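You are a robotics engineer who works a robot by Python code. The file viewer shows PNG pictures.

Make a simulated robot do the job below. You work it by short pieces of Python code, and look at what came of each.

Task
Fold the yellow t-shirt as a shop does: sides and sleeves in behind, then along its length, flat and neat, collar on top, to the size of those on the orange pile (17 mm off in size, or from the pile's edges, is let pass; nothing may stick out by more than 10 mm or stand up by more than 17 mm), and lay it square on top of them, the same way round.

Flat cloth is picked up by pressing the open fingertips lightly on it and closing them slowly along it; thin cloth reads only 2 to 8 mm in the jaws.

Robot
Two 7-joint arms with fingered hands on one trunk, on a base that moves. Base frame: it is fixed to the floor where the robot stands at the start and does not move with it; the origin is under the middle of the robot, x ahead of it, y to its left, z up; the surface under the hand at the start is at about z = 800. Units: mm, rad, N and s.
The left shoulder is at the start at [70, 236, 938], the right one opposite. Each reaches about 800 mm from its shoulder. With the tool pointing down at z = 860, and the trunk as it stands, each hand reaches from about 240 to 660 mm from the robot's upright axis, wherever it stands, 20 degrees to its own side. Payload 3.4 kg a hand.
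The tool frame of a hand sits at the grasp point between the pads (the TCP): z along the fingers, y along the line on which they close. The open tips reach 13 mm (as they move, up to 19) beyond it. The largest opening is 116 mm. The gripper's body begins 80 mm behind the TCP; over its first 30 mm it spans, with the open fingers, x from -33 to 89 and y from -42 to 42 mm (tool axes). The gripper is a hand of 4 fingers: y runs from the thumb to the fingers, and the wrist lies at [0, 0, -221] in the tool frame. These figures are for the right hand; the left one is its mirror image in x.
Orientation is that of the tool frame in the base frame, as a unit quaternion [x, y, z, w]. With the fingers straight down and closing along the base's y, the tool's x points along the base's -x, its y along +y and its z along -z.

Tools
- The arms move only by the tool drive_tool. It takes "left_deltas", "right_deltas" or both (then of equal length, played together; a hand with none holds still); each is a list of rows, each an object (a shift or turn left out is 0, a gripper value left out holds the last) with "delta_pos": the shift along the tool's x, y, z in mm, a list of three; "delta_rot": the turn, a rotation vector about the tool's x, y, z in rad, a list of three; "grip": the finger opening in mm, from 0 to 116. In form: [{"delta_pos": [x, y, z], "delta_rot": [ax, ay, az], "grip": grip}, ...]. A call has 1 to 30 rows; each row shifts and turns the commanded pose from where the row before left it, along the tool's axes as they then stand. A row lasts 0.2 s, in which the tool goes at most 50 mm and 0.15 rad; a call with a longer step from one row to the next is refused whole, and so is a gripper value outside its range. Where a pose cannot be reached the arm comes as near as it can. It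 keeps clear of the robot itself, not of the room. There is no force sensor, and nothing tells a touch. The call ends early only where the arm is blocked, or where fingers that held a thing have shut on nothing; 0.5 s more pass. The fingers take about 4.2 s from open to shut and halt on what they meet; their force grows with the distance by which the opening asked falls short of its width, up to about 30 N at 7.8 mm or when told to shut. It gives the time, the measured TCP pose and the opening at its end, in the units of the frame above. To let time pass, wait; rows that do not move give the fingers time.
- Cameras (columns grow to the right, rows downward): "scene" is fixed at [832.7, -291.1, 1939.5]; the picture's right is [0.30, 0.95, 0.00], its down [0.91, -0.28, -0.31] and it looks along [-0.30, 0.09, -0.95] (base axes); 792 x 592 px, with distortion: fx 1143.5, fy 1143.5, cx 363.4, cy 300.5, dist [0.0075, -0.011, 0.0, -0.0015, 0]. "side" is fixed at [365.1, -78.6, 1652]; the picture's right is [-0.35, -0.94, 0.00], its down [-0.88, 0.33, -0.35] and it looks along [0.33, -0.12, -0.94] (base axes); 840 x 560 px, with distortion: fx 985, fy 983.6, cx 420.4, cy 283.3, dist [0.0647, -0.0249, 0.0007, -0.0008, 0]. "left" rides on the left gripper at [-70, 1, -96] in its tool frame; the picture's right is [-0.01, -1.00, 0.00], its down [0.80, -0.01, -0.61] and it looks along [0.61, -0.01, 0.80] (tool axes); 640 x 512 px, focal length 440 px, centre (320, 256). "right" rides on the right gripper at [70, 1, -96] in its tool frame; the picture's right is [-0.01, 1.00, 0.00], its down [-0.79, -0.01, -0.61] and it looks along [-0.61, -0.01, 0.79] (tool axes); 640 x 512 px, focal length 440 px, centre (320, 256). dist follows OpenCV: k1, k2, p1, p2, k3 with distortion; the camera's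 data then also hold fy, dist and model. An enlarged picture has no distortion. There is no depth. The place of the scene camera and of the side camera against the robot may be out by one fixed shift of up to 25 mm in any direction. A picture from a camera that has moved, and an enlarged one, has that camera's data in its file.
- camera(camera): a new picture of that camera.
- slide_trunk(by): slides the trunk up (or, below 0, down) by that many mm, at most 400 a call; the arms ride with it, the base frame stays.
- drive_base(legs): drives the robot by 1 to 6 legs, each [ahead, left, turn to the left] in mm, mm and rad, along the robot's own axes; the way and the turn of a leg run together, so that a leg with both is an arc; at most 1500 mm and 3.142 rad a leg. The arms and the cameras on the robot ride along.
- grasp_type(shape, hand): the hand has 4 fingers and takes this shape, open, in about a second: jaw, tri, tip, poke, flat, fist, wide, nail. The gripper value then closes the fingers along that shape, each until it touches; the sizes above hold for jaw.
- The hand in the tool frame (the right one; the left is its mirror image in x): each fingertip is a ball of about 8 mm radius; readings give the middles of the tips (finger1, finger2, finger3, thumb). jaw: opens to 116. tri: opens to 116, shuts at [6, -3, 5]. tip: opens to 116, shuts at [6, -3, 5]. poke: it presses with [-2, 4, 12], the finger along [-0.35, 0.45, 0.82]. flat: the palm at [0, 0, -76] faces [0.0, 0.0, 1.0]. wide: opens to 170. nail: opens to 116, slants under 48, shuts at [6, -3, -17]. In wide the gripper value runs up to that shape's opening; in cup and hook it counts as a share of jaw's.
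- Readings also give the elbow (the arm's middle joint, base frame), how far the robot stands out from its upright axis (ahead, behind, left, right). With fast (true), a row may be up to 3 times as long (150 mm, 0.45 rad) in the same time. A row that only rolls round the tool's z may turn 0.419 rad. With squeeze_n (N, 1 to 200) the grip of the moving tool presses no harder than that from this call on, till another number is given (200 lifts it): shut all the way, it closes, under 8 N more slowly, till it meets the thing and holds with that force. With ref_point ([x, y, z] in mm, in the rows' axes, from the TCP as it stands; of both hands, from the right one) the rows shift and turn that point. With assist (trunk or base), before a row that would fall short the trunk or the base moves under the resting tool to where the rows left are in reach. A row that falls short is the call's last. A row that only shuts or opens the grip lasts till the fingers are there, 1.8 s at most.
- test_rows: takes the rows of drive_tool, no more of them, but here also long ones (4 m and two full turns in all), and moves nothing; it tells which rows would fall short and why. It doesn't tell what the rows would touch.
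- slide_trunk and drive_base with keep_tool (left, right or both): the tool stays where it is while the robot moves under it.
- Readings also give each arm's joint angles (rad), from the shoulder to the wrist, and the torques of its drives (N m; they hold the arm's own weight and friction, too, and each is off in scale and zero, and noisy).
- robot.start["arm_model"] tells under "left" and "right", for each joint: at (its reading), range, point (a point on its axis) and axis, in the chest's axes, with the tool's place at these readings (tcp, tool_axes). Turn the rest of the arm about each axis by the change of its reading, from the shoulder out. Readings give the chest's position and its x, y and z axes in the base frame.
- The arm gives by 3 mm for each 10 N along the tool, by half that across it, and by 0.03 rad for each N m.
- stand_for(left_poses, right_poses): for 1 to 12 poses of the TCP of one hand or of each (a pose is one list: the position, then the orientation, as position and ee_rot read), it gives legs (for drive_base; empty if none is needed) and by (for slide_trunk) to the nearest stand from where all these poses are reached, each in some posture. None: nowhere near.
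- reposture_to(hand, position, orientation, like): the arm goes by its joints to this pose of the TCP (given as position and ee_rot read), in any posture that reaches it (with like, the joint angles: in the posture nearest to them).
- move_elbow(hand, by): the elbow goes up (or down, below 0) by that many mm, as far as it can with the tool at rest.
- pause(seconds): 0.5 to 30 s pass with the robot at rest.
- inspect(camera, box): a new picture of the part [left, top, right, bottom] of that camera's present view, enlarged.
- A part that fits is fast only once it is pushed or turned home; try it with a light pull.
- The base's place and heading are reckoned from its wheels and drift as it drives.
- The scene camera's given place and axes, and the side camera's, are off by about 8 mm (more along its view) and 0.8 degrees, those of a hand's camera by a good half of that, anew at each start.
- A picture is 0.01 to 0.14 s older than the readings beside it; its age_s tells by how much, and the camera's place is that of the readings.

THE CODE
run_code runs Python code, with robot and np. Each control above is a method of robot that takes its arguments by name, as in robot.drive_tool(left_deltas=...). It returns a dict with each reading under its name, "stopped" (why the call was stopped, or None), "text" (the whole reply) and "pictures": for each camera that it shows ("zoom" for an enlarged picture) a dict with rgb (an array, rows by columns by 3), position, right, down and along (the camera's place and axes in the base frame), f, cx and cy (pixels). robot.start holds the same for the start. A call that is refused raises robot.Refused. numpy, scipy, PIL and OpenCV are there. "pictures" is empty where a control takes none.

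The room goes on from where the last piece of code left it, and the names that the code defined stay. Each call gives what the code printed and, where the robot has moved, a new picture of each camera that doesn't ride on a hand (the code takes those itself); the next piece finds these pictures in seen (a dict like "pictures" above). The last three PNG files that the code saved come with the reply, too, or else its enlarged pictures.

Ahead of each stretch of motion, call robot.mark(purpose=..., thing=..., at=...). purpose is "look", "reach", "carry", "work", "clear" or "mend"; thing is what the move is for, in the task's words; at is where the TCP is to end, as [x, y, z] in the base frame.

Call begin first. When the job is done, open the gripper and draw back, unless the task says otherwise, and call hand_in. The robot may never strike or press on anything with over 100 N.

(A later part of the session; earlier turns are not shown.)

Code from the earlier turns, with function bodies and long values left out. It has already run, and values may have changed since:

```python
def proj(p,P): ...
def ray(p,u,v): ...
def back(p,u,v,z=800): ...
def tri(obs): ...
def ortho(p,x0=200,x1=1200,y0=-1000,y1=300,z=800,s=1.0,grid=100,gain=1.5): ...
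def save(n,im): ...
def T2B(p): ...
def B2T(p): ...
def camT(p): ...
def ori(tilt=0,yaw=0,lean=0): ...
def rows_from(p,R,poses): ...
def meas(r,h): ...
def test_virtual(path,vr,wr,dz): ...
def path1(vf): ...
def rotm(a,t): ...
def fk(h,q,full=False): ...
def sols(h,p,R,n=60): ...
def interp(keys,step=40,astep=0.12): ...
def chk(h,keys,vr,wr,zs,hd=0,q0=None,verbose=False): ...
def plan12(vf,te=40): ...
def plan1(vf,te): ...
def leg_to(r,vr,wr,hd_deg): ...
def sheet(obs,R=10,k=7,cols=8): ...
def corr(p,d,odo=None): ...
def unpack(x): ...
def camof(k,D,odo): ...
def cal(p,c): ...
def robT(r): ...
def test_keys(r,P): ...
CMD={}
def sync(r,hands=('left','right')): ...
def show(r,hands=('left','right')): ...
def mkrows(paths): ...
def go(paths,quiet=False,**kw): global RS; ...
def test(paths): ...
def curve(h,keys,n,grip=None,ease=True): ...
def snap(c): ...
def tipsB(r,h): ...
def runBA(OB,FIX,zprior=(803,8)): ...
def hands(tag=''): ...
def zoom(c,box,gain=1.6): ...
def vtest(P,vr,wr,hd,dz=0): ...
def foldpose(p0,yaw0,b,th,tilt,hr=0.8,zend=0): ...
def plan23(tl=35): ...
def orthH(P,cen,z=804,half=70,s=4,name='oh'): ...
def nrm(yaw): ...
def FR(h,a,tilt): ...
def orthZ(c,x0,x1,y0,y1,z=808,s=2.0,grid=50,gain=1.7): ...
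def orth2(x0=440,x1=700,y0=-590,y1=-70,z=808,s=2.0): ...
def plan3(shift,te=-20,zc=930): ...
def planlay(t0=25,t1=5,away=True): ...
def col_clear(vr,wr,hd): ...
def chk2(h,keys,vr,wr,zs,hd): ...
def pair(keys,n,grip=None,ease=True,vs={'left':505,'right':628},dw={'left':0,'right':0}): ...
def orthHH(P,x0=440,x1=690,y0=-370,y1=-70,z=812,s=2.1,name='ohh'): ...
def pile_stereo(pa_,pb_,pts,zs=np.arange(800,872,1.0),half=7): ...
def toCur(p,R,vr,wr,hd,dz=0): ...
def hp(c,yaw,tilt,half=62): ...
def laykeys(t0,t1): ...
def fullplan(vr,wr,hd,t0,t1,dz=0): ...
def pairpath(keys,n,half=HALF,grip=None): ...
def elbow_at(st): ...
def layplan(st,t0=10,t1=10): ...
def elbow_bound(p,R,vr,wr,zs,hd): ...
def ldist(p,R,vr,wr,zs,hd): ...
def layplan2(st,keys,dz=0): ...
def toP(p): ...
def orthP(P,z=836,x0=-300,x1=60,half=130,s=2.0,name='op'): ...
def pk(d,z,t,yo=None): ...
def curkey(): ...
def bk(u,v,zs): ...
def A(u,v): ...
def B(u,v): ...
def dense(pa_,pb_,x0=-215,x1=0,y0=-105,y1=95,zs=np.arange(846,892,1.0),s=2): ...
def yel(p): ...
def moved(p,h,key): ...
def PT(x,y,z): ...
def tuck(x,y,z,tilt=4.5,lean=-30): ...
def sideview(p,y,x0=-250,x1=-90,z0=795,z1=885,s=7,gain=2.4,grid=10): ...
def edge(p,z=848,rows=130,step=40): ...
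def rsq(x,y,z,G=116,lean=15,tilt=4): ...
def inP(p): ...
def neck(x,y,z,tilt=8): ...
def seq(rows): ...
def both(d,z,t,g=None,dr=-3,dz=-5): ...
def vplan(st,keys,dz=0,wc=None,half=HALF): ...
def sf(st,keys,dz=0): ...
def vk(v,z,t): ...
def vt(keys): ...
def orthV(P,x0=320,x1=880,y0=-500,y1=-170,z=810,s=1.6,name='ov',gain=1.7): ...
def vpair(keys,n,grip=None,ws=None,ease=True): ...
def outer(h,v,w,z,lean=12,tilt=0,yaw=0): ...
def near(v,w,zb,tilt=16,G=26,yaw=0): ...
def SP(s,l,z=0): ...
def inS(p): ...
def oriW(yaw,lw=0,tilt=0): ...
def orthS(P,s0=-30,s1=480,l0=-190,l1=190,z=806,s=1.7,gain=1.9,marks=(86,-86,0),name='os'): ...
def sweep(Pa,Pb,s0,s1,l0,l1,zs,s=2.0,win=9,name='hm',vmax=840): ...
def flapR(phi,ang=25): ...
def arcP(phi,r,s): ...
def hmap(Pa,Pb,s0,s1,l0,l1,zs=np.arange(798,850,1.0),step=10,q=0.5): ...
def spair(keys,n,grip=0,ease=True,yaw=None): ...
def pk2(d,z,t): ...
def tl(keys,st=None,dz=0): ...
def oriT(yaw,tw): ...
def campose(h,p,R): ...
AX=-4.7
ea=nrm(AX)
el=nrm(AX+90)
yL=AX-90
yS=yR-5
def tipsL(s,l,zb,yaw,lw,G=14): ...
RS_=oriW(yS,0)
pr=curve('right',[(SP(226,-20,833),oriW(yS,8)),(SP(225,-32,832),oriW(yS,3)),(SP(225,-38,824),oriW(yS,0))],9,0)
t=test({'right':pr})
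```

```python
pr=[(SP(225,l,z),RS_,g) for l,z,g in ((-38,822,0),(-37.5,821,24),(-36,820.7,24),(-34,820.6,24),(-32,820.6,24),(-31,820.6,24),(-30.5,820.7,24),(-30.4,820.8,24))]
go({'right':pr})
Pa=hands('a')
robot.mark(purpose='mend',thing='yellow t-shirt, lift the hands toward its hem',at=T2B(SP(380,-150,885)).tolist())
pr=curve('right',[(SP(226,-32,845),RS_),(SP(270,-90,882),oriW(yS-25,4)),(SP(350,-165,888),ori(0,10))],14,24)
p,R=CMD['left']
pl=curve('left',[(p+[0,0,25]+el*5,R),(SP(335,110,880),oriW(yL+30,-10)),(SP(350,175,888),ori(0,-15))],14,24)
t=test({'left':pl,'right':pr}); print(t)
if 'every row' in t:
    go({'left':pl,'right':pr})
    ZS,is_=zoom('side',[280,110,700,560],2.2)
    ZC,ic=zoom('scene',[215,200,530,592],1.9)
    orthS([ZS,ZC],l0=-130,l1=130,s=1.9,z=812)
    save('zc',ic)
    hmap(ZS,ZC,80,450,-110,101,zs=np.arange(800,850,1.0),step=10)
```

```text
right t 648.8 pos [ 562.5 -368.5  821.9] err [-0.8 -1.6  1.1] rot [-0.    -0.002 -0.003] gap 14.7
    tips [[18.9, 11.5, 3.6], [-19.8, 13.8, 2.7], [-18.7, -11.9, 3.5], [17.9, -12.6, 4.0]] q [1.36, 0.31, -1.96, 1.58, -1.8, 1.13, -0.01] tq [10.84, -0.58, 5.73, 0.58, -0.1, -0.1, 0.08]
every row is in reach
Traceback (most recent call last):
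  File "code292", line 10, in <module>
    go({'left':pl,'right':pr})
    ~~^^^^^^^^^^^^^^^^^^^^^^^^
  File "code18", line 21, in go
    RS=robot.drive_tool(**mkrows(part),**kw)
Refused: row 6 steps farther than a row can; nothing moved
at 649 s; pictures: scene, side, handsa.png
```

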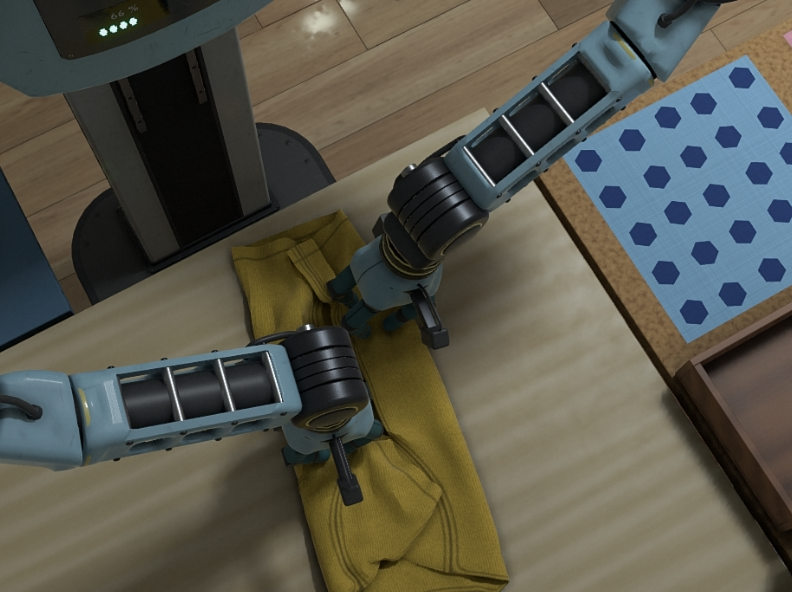

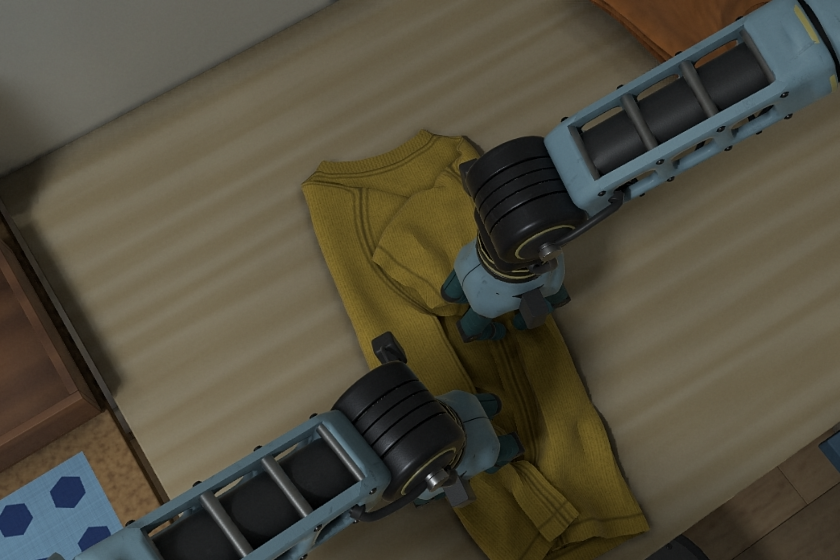

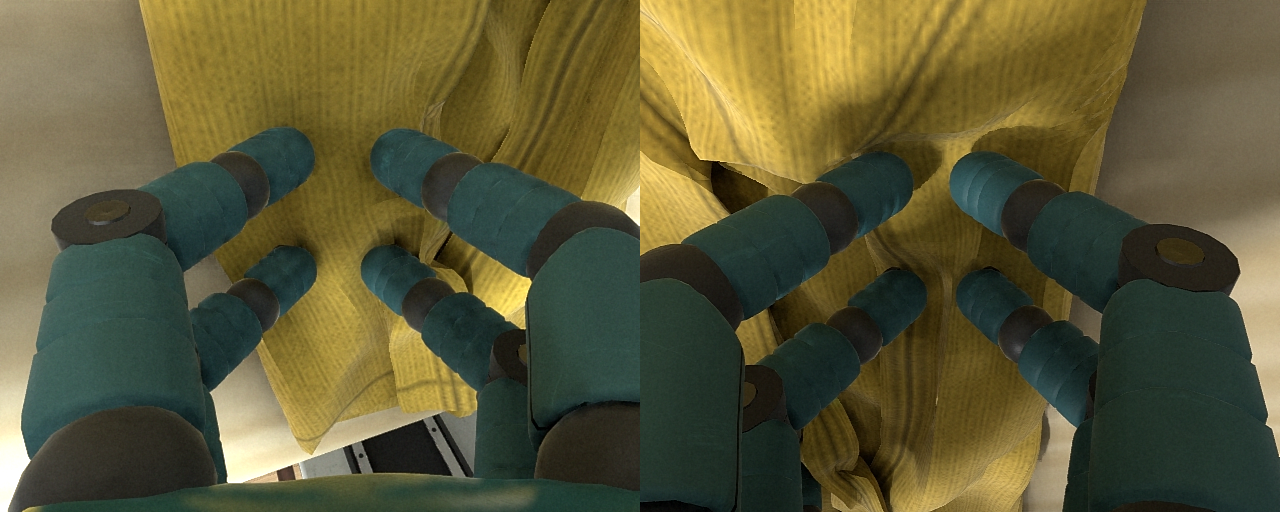

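```python
pr=curve('right',[(SP(231,-33,830),RS_),(SP(238,-38,852),RS_),(SP(280,-95,882),oriW(yS-25,4)),(SP(350,-165,888),ori(0,10))],18,24)
p,R=CMD['left']
pl=curve('left',[(p+[0,0,25]+el*5,R),(SP(335,110,880),oriW(yL+30,-10)),(SP(350,175,888),ori(0,-15))],18,24)
t=test({'left':pl,'right':pr}); print(t)
if 'every row' in t:
    go({'left':pl,'right':pr})
    ZS,is_=zoom('side',[280,110,700,560],2.2)
    ZC,ic=zoom('scene',[215,200,530,592],1.9)
    orthS([ZS,ZC],l0=-130,l1=130,s=1.9,z=812)
    save('zc',ic)
    hmap(ZS,ZC,80,450,-110,101,zs=np.arange(800,850,1.0),step=10)
```

```text
every row is in reach
left t 653.1 pos [ 455.7 -153.3  887.7] err [ 0.2 -1.4 -0.3] rot [ 0.001 -0.002 -0.004] gap 23.4
    tips [[-18.7, 20.2, 5.0], [18.5, 20.2, 3.9], [19.2, -19.5, 4.5], [-17.3, -20.3, 5.3]] q [1.4, 1.04, -1.91, 2.33, -1.99, 1.28, 1.07] tq [7.73, 0.4, 4.34, 2.24, -0.2, 0.12, -0.06]
right t 653.1 pos [ 426.4 -492.3  889. ] err [-1.3 -1.6  1. ] rot [ 0.    -0.    -0.002] gap 24.6
    tips [[18.5, 20.5, 4.2], [-18.3, 19.5, 3.5], [-19.7, -19.9, 3.9], [17.3, -20.0, 4.9]] q [1.42, 0.95, -1.98, 2.42, -2.05, 1.3, 1.41] tq [6.78, 0.68, 4.44, 1.89, -0.07, -0.09, 0.05]
      101   91   81   71   61   51   41   31   21   11    1   -9  -19  -29  -39  -49  -59  -69  -79  -89  -99 -109
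  80    0    2    3    8   10    5    2    0    0    9   10    .   13   14   16   14   13   12    .    .    .    .
  90    0    3    3    9   10    5    3    2    7   19   18   15   13   16   17   16   13   13   14    .    .    .
 100    0    4    4   12   10    6    5    5   20   19   19   18    .    .   18    .   14   15    1    9    9    .
 110    1    5    5   12   10    6    6    .   21   22   18   16   15   14    .   15   16   19   21    8    8    0
 120    8    7    7   13   11    7    .   20   21   20   20   15   14   15    .   17   20   22   22    7    7    0
 130    8    7    8   14   10    7   16   18   15   19   21   21   14   14    .   19   21   22   21    6    5    0
 140    4    7    7   14    9    .    .   48   14    .   21   21   15    .   20   21   20   20    .    6    4    0
 150    5    7    7   15    9    7    7   48   16   17   22   20   16   20   22   22   10   11    7    7    3    0
 160    7    8    7   16    9    7    7    .   17   17   25   21   16   22   22   33   32   22    8    8    2    0
 170    8    9    6   16    9    9    8    8   11   15   15   22   19   23   30   31   35   20    9    9    1    0
 180    5    7    5   16   10   10   10    9    9   15   16   22   21   23   30   31   20   19    8    8    0    0
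 190    4    4    5   16   11   10   13   10   10   16   18   21   20   22   23   20   18   17    8    7    0    1
 200    4    4   16   16   11    9   11   14   12   10   18   18   15   20    .   20   18   10    8    7    0    1
 210    4    4   16   16   12   10   10   14   14   10   13   12   12   12   10    9    9   13    9    7    1    3
 220    5    5   17   16   12   10    9   11   11    9   12    5   14   15   16    9    9   11   10    8    1    0
 230    6    6   16   15   11    9    9   11   11    9    5    6    .    .   17   12   13   11   10    9    1    0
 240    6    6   16   15   13   11   11   16   15   13    6    6    9    9   17   12   14   11   11    9    1    0
 250    7    7   16   16   15   15   16   19   19   19    7    8    9    9   16   11   12   11   11   10    1    3
 260    8    8   16   16   15   16   19   21   20    .    7    9   11   11   12   12   14   11   11   10    2    1
 270    8    8   16   15   15   18   21   23   21    .    6   11   12   12    .   18   17   12   12   10    2    1
 280    7    7   15   15   17   20   21   20   16   13    8   10   12   13   20   19   19   13   12   11    1    2
 290    5    6   15   15   17   18   17   17   15   14    8   10   11   13   22   23   13   13   13   10    .    0
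 300    5    5   13   12   15   17   16   13    9    9   11   11   12   15   25   24   11   11   11    6    .    1
 310    5    5   12   13   16   17   17   13    8    7   12   12   12   15   26   25   10    9    9    7    0    1
 320    6    6   13   15    .   18   18    .    .   11   11   12   13   28   27    .    8    8    8    4    .    0
 330    7    8   10    .    .   24   25   29   14   14   12   13   14   29    .    .    5    5    5    1    .    0
 340    9   10   10   10    .    .    .   29   21   15   12   14    .   29    .   14    5    4    4    1    0    0
 350   12   12   12   11    .   20    .   28    .   17   12   14   30   29   16   14    9    7    4    1    1    1
 360   11   11   11   13    .   20   16   27   26   22   23   22   30   18   16   15   13   12    4    1    0    1
 370   12   12   12   15    .   21   16   24   25   25   26   27    .   16   14   16   15   14    4    0    0    0
 380   11   12   12    .   20   21   20   22   23   26   27   27   15   13   13   14   13   12    6    .    1    0
 390    .   11   11    .   21   20   21   21   22   25   28   28   13   10   12   12   11    8    6    .    1    0
 400    .    .    .    .   21   19   21   22   22   26   30   31    .    9    .    9    8    7    3    .    1    .
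 410    .    .    .    .    .    .    .    .   21   29   31   31    .    8    .    8    6    6    3    .    .    .
 420    .    .    .    .    .    .    .    .   24    .    .    .    .    6    .    8    6    6    .    2    0    0
 430    .    .    .    .    .    .    .    .    .    .   24   24    .    5    7    9    8    6    1    0    0    2
 440    .    .    .    .    .    .    .    .    .    .   24   24    6    6    8   11   10    7    .    2    2    2
at 653 s; pictures: scene, side, os.png, zc.png
```

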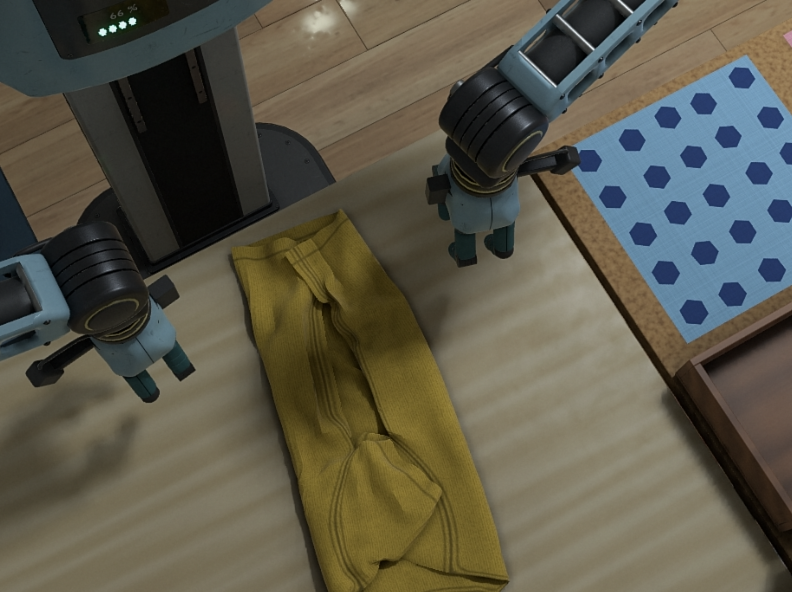

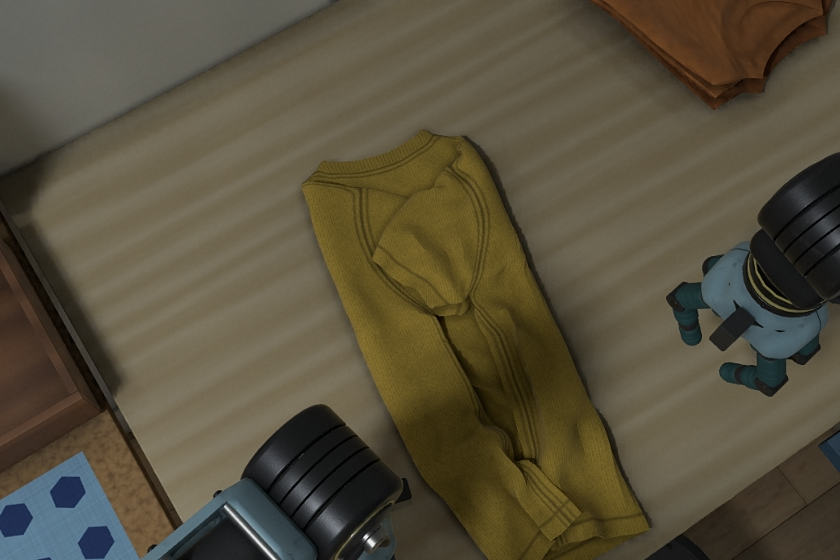

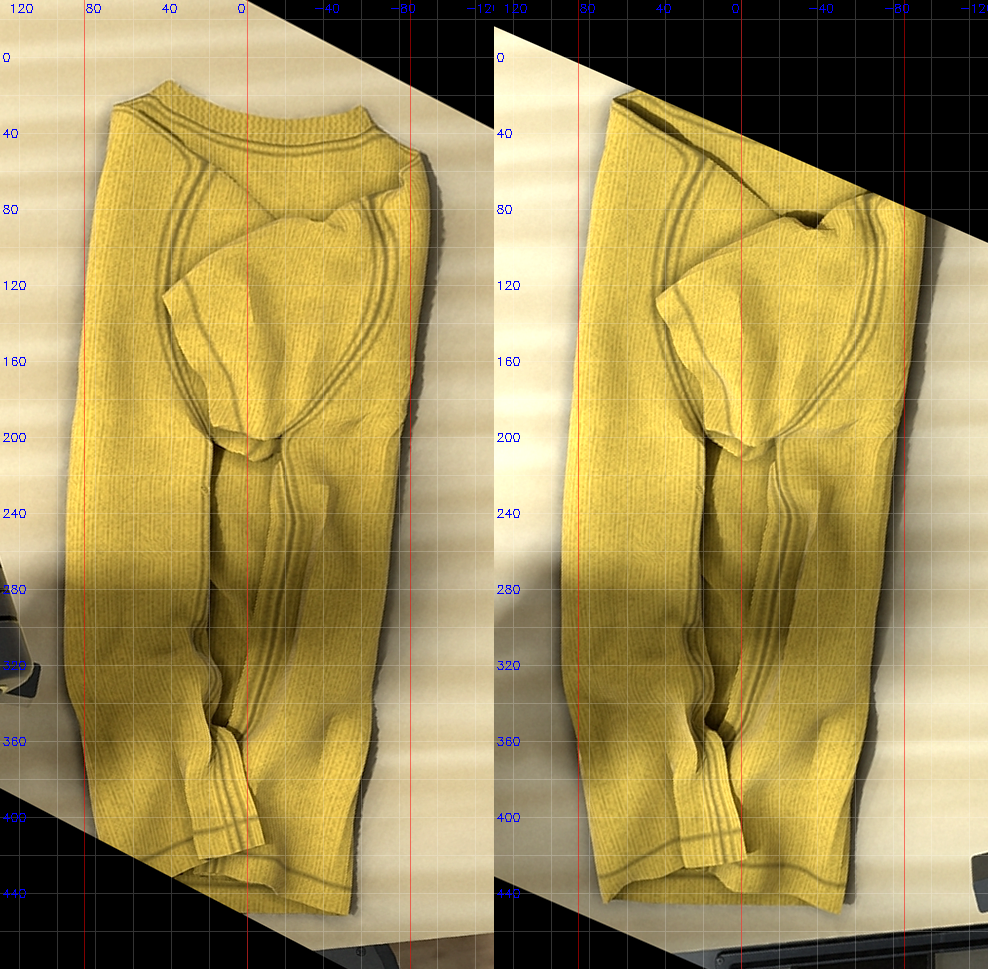

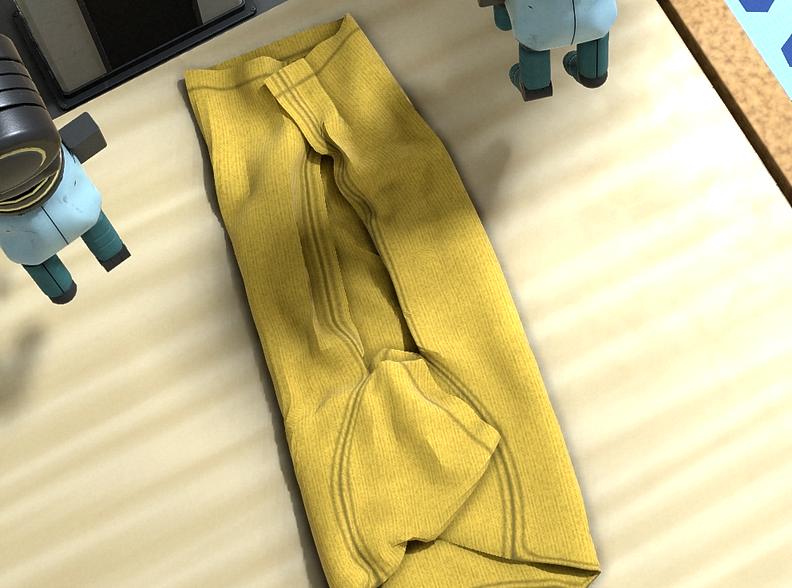

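```python
HL={'left':61.5,'right':-43}
robot.mark(purpose='reach',thing='both hem corners of the yellow t-shirt',at=T2B(SP(423,HL['left'],817)).tolist())
paths={h:curve(h,[(SP(405,HL[h]+(40 if h=='left' else -40),880),ori(0,AX)),(SP(423,HL[h],858),ori(0,AX))],11,24) for h in HL}
t=test(paths); print(t)
if 'every row' in t:
    go(paths)
    Ph=hands()
    orthS([Ph['left'],Ph['right']],s0=330,s1=490,l0=-90,l1=110,z=812,s=3.0,gain=1.7)
```

```text
every row is in reach
left t 655.8 pos [ 373.1 -259.8  857.5] err [-0.4 -0.8 -0.5] rot [ 0.     0.003 -0.004] gap 23.4
    tips [[-18.7, 20.2, 5.0], [18.5, 20.2, 3.9], [19.2, -19.5, 4.5], [-17.3, -20.3, 5.3]] q [1.19, 0.61, -1.93, 2.35, -2.2, 1.41, 1.74] tq [8.27, -0.16, 4.06, 3.34, -0.16, 0.05, 0.01]
right t 655.8 pos [ 364.2 -364.6  858.9] err [-0.7 -1.4  0.9] rot [-0.002 -0.001 -0.001] gap 24.6
    tips [[18.5, 20.5, 4.2], [-18.3, 19.5, 3.5], [-19.7, -19.9, 3.9], [17.3, -20.0, 4.9]] q [1.19, 0.37, -1.92, 2.24, -2.16, 1.44, 2.08] tq [7.48, -0.5, 4.81, 2.61, -0.13, -0.15, 0.04]
at 656 s; pictures: scene, side, hands.png, os.png
```

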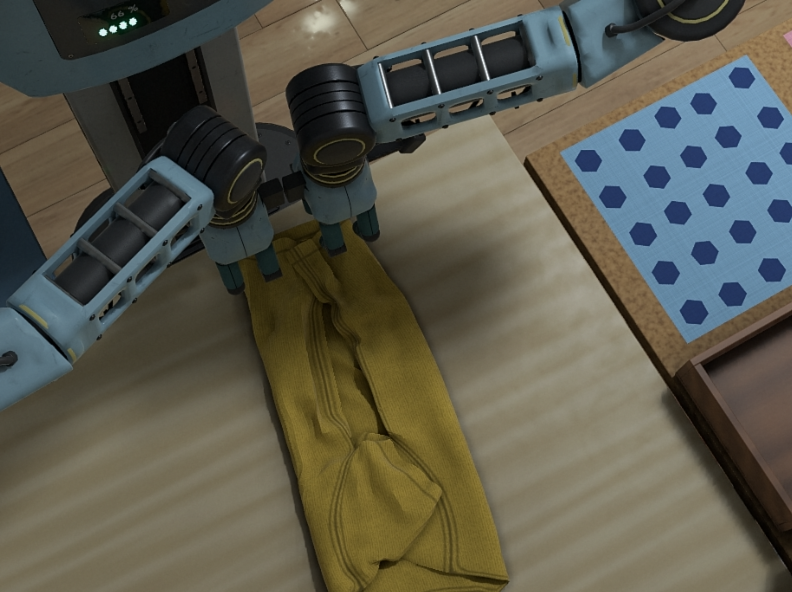

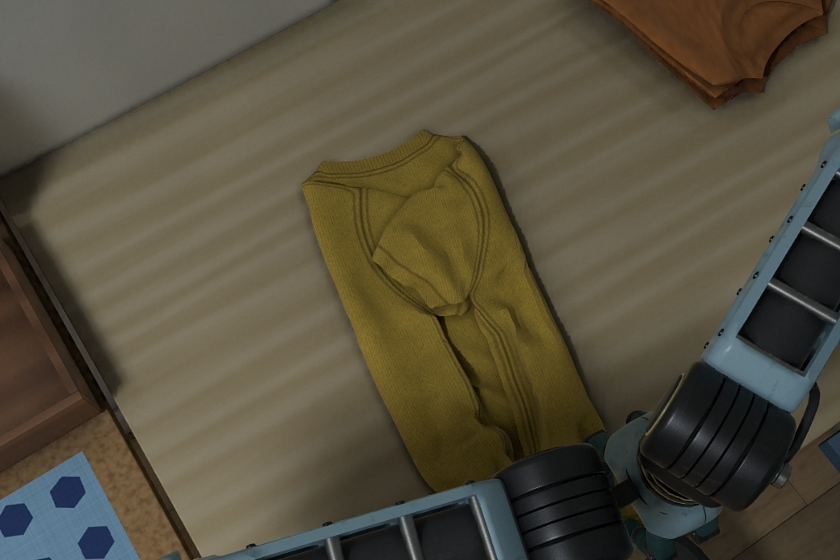

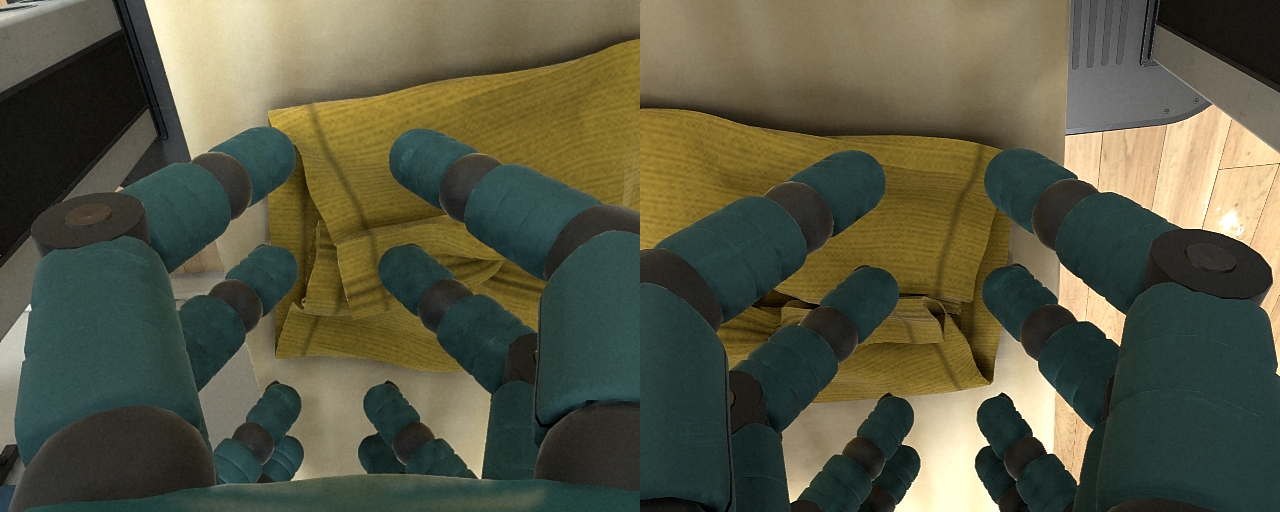

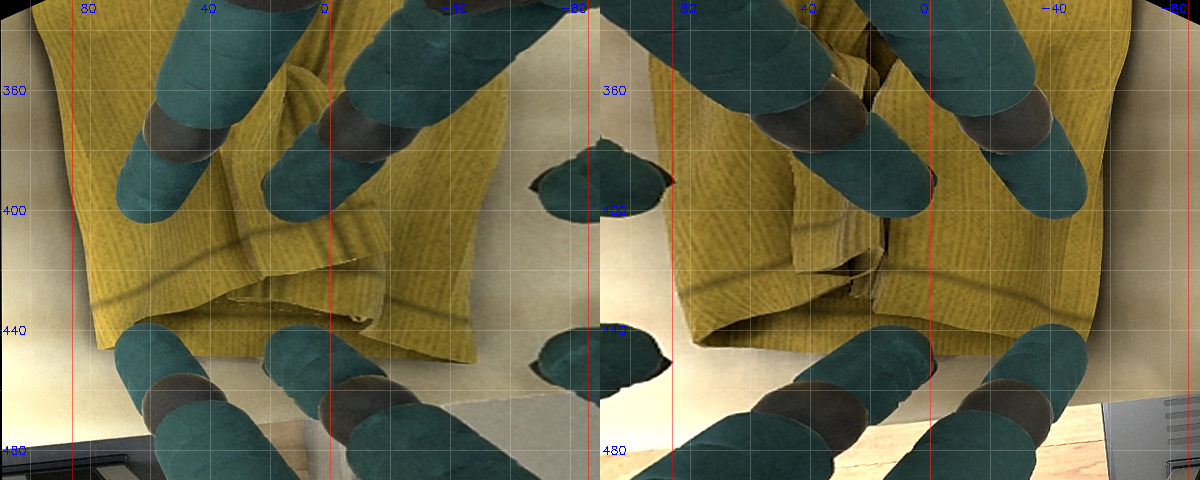

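```python
RH=ori(0,AX); GH={'left':SP(420,66.8,816.8),'right':SP(420.5,-37.6,815.9)}
paths={h:curve(h,[(GH[h]+[0,0,16],RH),(GH[h],RH)],7,24) for h in GH}
for h in GH: paths[h]+=[(GH[h]+ea*d,RH,0) for d in (2.5,5,7.5,9,10,10.1,10,10.1)]
t=test(paths); print(t)
if 'every row' in t:
    go(paths); Ph=hands('a')
    robot.mark(purpose='work',thing='yellow t-shirt, fold it along its length, hem to shoulders',at=T2B(SP(90,45,847)).tolist())
    go({h:[(GH[h]+ea*d+[0,0,z],RH,0) for d,z in ((10,3),(11,10),(13,20),(16,32),(20,42))] for h in GH})
    Ph=hands()
    save('z1',np.hstack([zoom('left',[190,60,490,400],1.7)[1],zoom('right',[150,80,450,420],1.7)[1]]))
```

```text
every row is in reach
left t 659.1 pos [ 386.7 -256.3  817.4] err [-0.3 -1.4  0.6] rot [-0.004  0.002 -0.004] gap 0.0
    tips [[-18.6, 7.2, 7.0], [18.9, 8.3, 5.6], [19.0, -8.2, 5.4], [-17.6, -2.0, 4.6]] q [1.13, 0.61, -1.97, 2.22, -2.27, 1.32, 1.68] tq [7.09, -0.22, 2.97, 2.7, 0.17, 0.14, -0.01]
right t 659.1 pos [ 377.  -359.8  817.8] err [-0.9 -0.9  1.9] rot [ 0.001 -0.004 -0.001] gap 0.0
    tips [[18.7, 7.4, 6.0], [-19.4, 8.3, 6.3], [-19.5, -7.3, 5.2], [18.0, -2.1, 4.8]] q [1.13, 0.35, -1.96, 2.11, -2.22, 1.36, 2.01] tq [6.53, -1.18, 3.86, 2.04, -0.05, -0.18, 0.03]
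left t 660.6 pos [ 396.6 -256.8  858.3] err [-0.2 -1.1 -0.5] rot [ 0.     0.003 -0.004] gap 0.0
    tips [[-18.6, 7.2, 7.0], [18.9, 8.3, 5.6], [19.0, -8.2, 5.4], [-17.6, -2.0, 4.6]] q [1.22, 0.62, -1.91, 2.3, -2.15, 1.38, 1.67] tq [8.94, -0.26, 4.57, 3.48, 0.02, 0.18, 0.04]
right t 660.6 pos [ 387.  -360.9  858.7] err [-0.8 -1.3  0.8] rot [-0.    -0.003  0.002] gap 0.0
    tips [[18.7, 7.4, 6.0], [-19.4, 8.3, 6.3], [-19.5, -7.3, 5.2], [17.9, -0.9, 4.4]] q [1.21, 0.38, -1.9, 2.18, -2.12, 1.42, 2.01] tq [8.01, -1.35, 4.96, 1.89, -0.03, -0.01, 0.05]
at 662 s; pictures: scene, side, handsa.png, hands.png, z1.png
```

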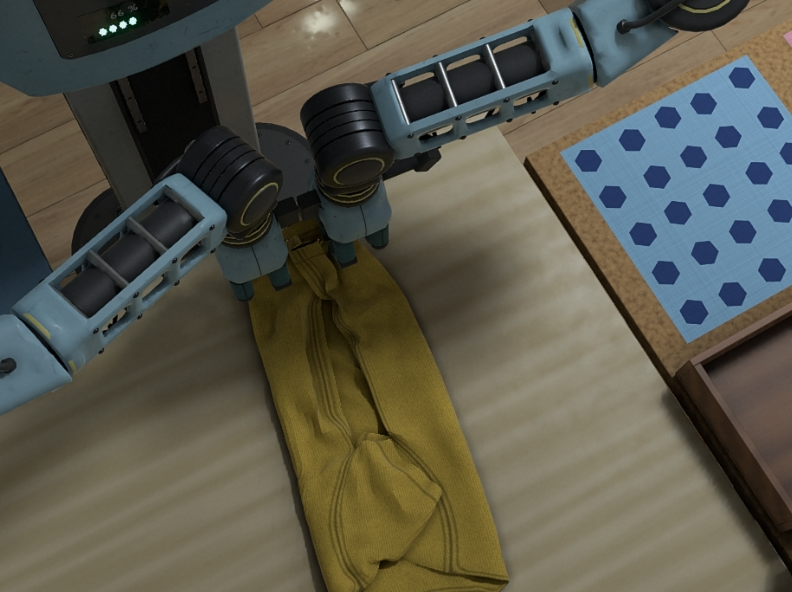

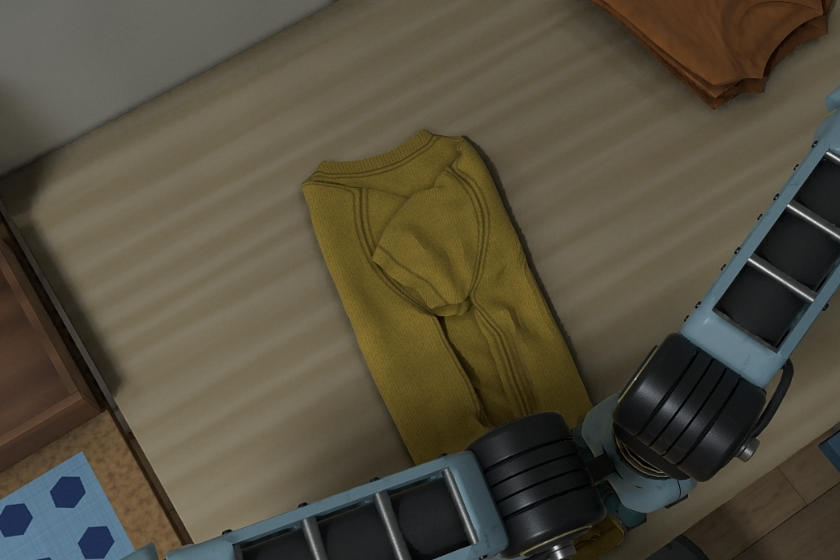

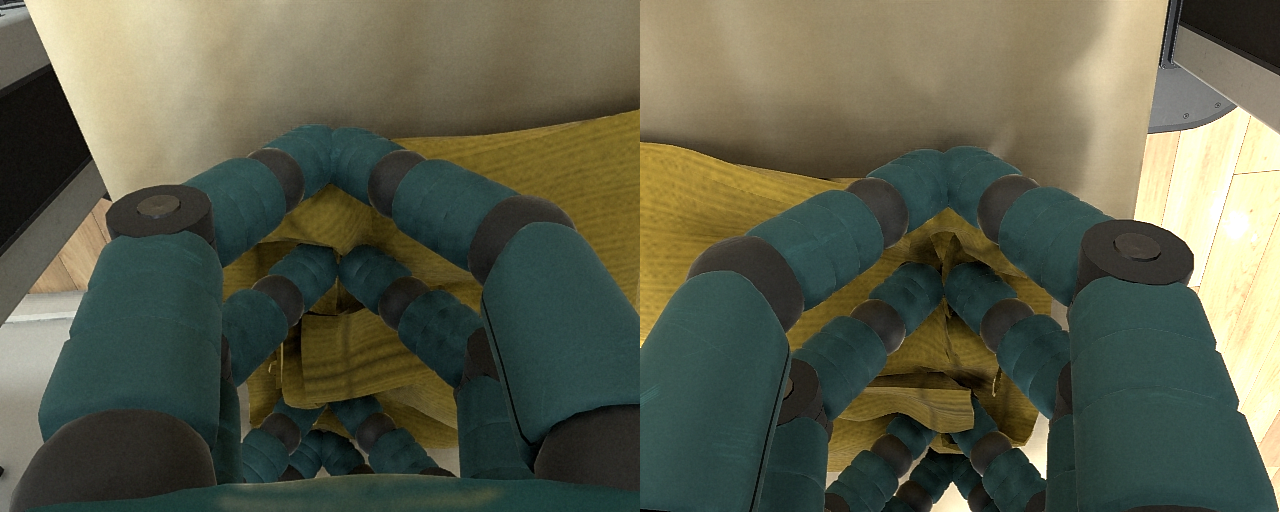

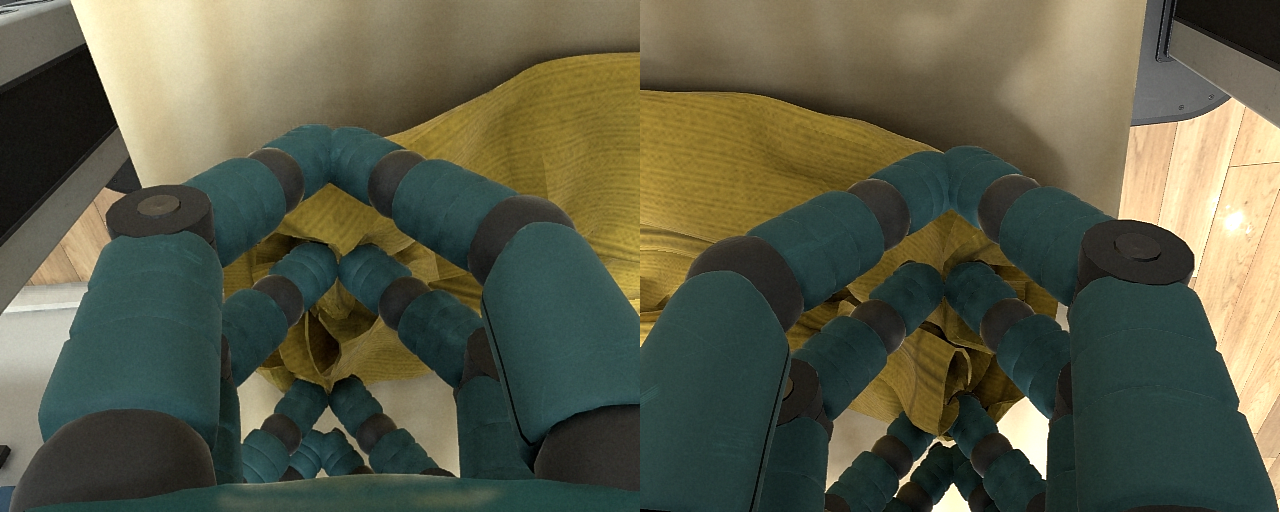

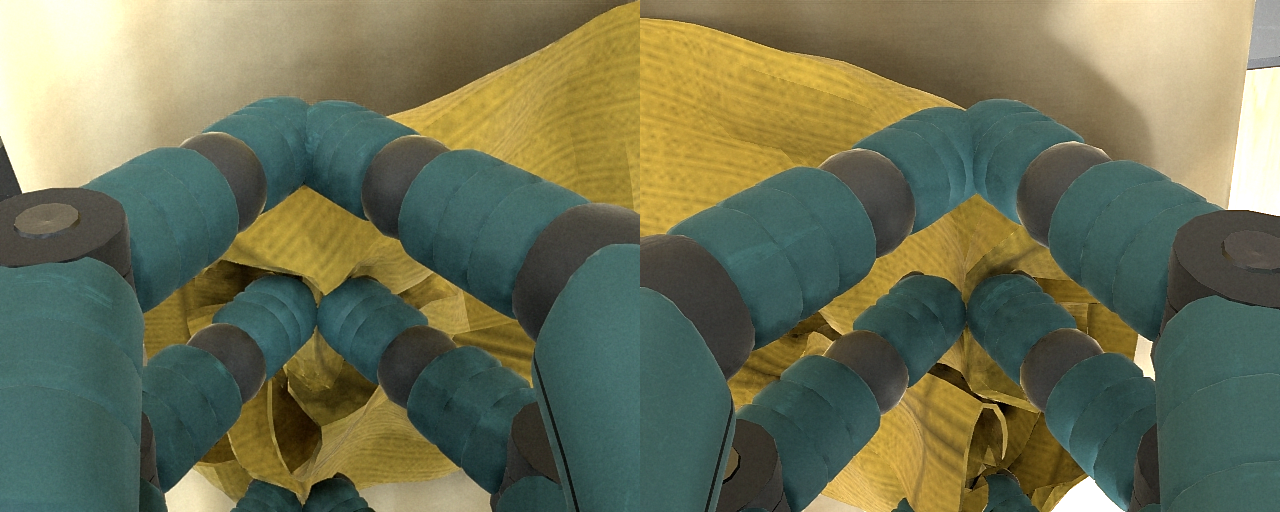

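```python
save('z1',np.hstack([zoom('left',[200,215,440,415],2.0)[1],zoom('right',[190,240,450,456],2.0)[1]]))
save('z2',zoom('scene',[245,200,385,320],2.4)[1])
save('z3',zoom('side',[540,490,660,560],3.0)[1])
```

```text
at 666 s; pictures: z1.png, z2.png, z3.png
```

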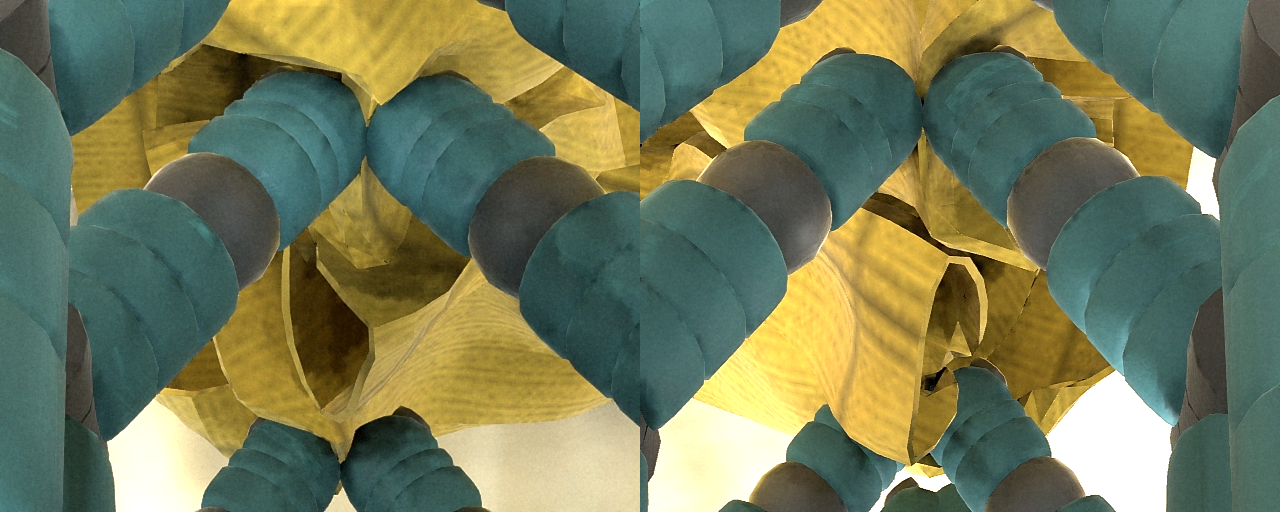

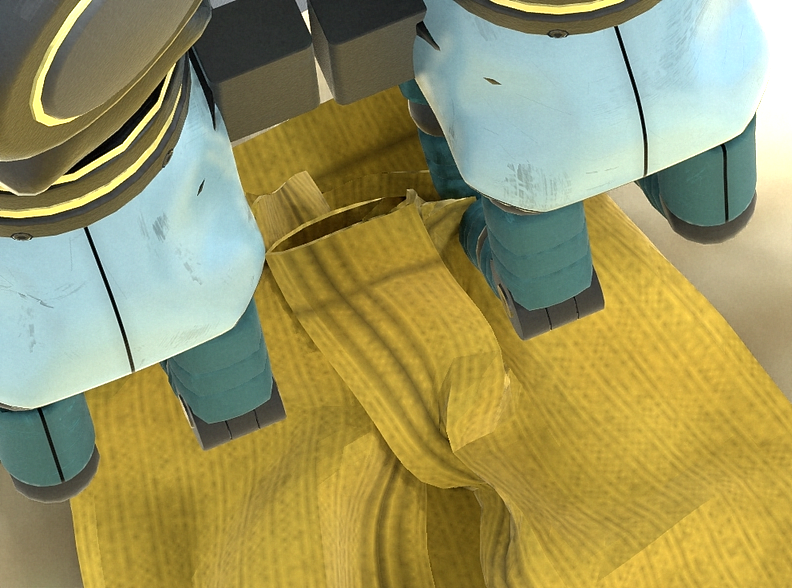

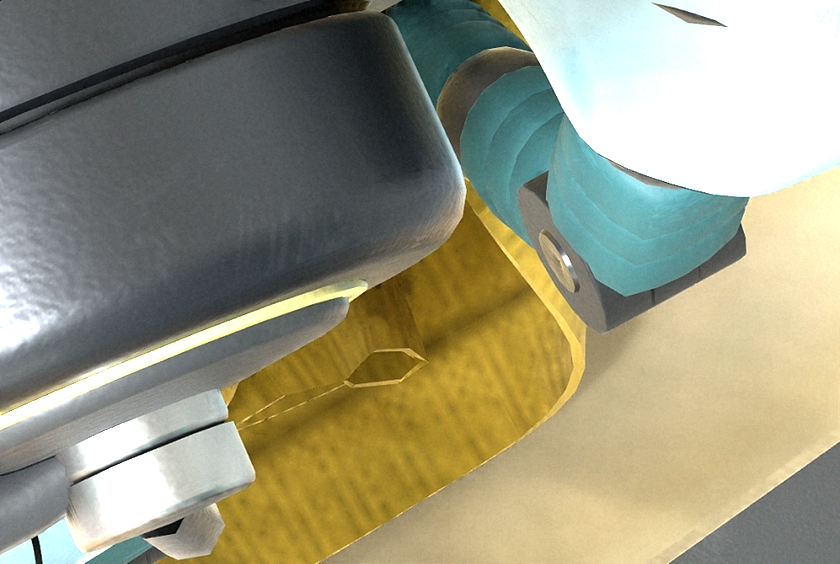

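```python
robot.mark(purpose='mend',thing='yellow t-shirt, grip the hem again through all its plies',at=T2B(GH['left']).tolist())
paths={h:curve(h,[(GH[h]+ea*12+[0,0,14],RH),(GH[h]+ea*10+[0,0,3],RH)],6,0) for h in GH}
for h in GH: paths[h]+=[(GH[h]+ea*d+[0,0,z],ori(t,AX),26) for d,z,t in ((9,3,0),(6.5,3,1),(4,3,2),(1.5,3,3),(0,3,4),(-0.5,3,4),(-0.6,2,4))]
t=test(paths); print(t)
if 'every row' in t:
    go(paths); Ph=hands()
    orthS([Ph['left'],Ph['right']],s0=360,s1=480,l0=-70,l1=100,z=803,s=3.6,gain=1.7)
```

```text
every row is in reach
left t 669.4 pos [ 376.1 -255.   818.7] err [-0.2 -1.  -0.1] rot [ 0.001  0.002 -0.004] gap 27.0
    tips [[-20.1, 21.1, 5.6], [19.4, 21.3, 3.3], [19.3, -20.5, 4.0], [-17.6, -20.9, 4.0]] q [1.12, 0.6, -2.02, 2.28, -2.4, 1.36, 1.77] tq [7.39, 0.18, 3.92, 4.19, -0.24, 0.15, 0.02]
right t 669.4 pos [ 366.2 -358.6  819.4] err [-1.  -0.7  1.5] rot [ 0.004 -0.002  0.001] gap 25.3
    tips [[19.0, 21.3, 4.7], [-18.9, 20.8, 4.6], [-18.9, -21.2, 3.9], [19.3, -20.9, 4.8]] q [1.12, 0.32, -2.0, 2.15, -2.33, 1.41, 2.11] tq [6.88, -1.59, 4.76, 2.56, -0.06, -0.05, 0.03]
at 669 s; pictures: scene, side, hands.png, os.png
```

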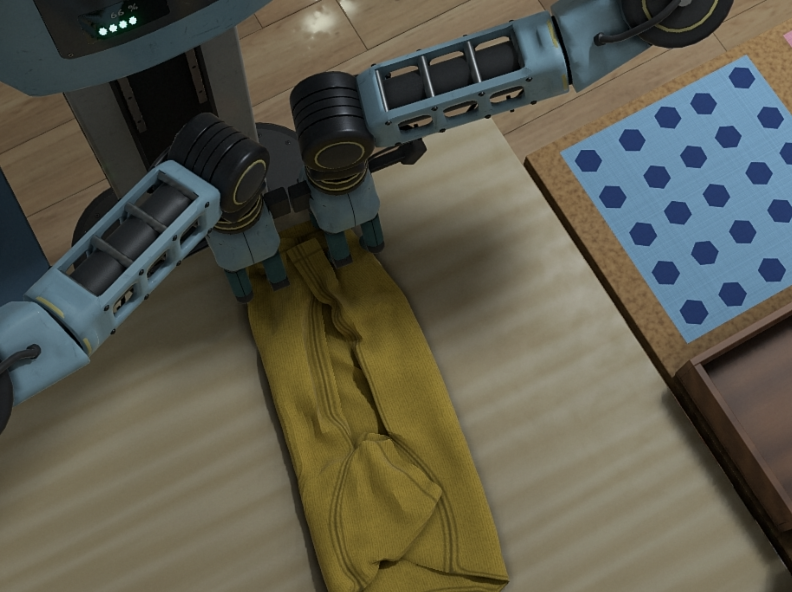

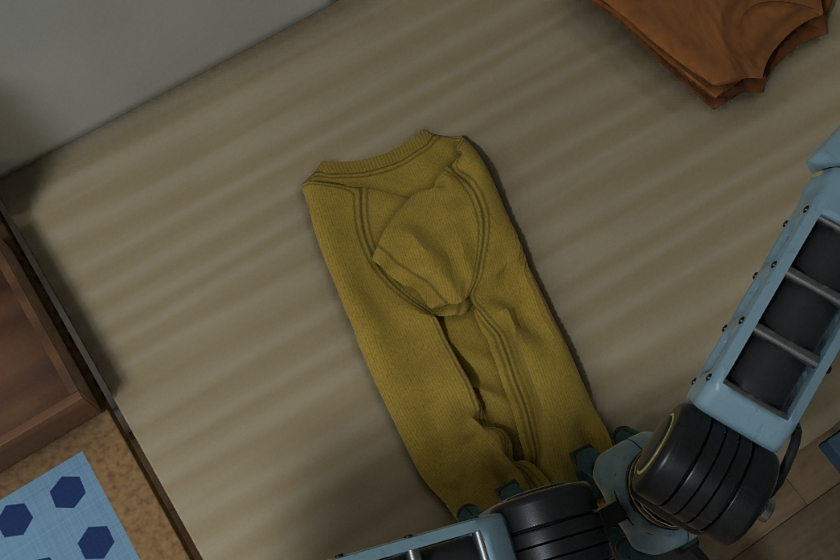

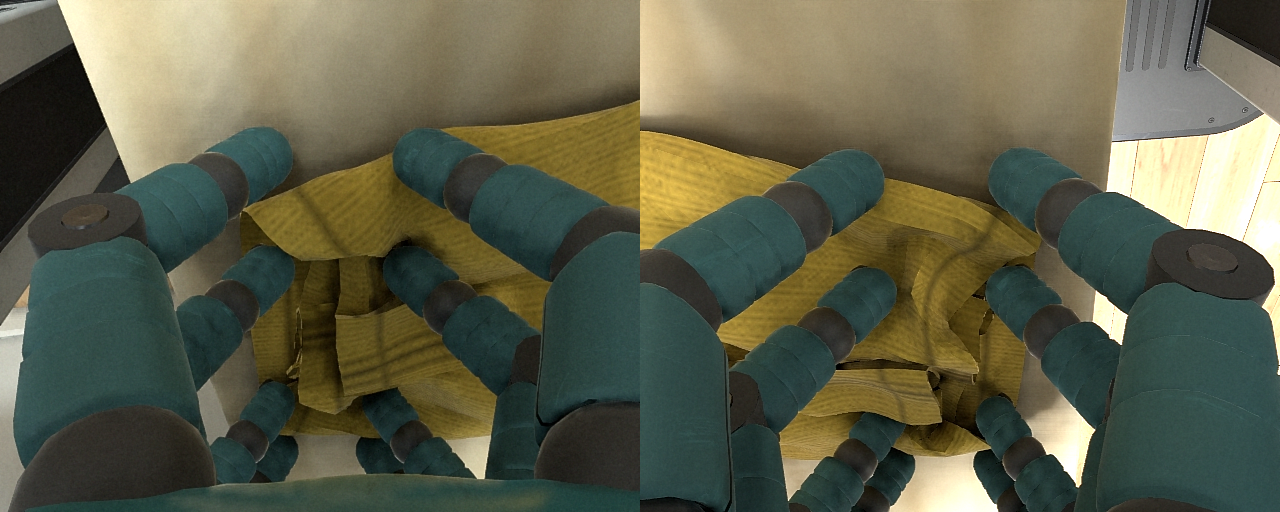

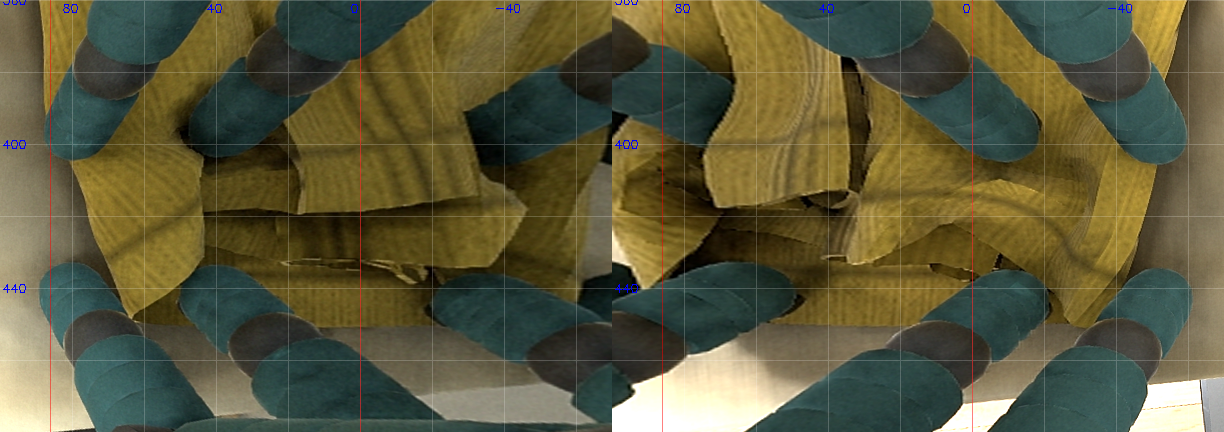

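```python
R4=ori(4,AX); GH={'left':SP(418.5,70.5,815.0),'right':SP(418.5,-39,813.8)}
paths={h:[(GH[h]+[0,0,z]+el*dl*(1 if h=='left' else -0.4),R4,28) for z,dl in ((9,-3),(12,-1),(7,0),(2,0),(0,0),(-0.05,0))] for h in GH}
for h in GH: paths[h]+=[(GH[h]+ea*d+[0,0,z],R4,0) for d,z in ((2.5,0),(5,0),(7.5,0),(9.5,0.2),(11,0.5),(11.5,0.8),(11.6,1),(11.5,1.1),(11.6,1.2))]
t=test(paths); print(t)
if 'every row' in t:
    go(paths); Ph=hands('a')
    robot.mark(purpose='work',thing='yellow t-shirt, fold it along its length, hem to shoulders',at=T2B(SP(90,45,847)).tolist())
    go({h:[(GH[h]+ea*d+[0,0,z],ori(t_,AX),0) for d,z,t_ in ((11.5,5,4),(12,12,3),(14,22,2),(17,34,1),(21,44,0))] for h in GH})
    Ph=hands()
    save('z1',np.hstack([zoom('left',[190,160,460,420],1.9)[1],zoom('right',[180,180,450,440],1.9)[1]]))
```

```text
every row is in reach
left t 672.7 pos [ 389.8 -252.8  817.1] err [-0.5 -1.4  0.9] rot [-0.003  0.001 -0.004] gap 0.0
    tips [[-19.5, 5.6, 5.5], [19.0, 7.6, 5.6], [18.6, -8.1, 4.6], [-17.9, -3.1, 4.6]] q [1.14, 0.61, -2.01, 2.26, -2.37, 1.32, 1.74] tq [7.52, -0.47, 3.02, 2.43, 0.02, 0.19, -0.03]
right t 672.7 pos [ 379.6 -361.   817.1] err [-1.7 -0.4  2.1] rot [ 0.008 -0.001  0.001] gap 0.0
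    tips [[18.8, 6.7, 5.5], [-18.7, 8.8, 5.7], [-19.1, -6.9, 5.8], [17.5, -1.9, 4.1]] q [1.14, 0.34, -2.0, 2.13, -2.3, 1.38, 2.08] tq [6.84, -0.87, 3.86, 1.83, -0.15, 0.08, 0.08]
left t 675.0 pos [ 399.2 -253.3  858.8] err [-0.4 -1.1 -0.2] rot [ 0.001 -0.002 -0.004] gap 0.0
    tips [[-19.5, 5.6, 5.5], [19.0, 7.6, 5.6], [19.8, -7.9, 5.2], [-17.9, -3.1, 4.6]] q [1.22, 0.64, -1.91, 2.3, -2.16, 1.38, 1.66] tq [9.24, -0.29, 4.66, 3.02, 0.05, 0.15, -0.01]
right t 675.0 pos [ 389.7 -362.2  858.8] err [-1.  -0.9  1. ] rot [0.004 0.001 0.002] gap 0.0
    tips [[18.8, 6.7, 5.5], [-18.7, 8.8, 5.7], [-19.4, -5.8, 6.8], [17.5, -1.9, 4.1]] q [1.21, 0.39, -1.89, 2.18, -2.11, 1.41, 2.0] tq [8.21, -0.48, 5.26, 2.15, 0.02, -0.14, 0.03]
at 677 s; pictures: scene, side, handsa.png, hands.png, z1.png
```

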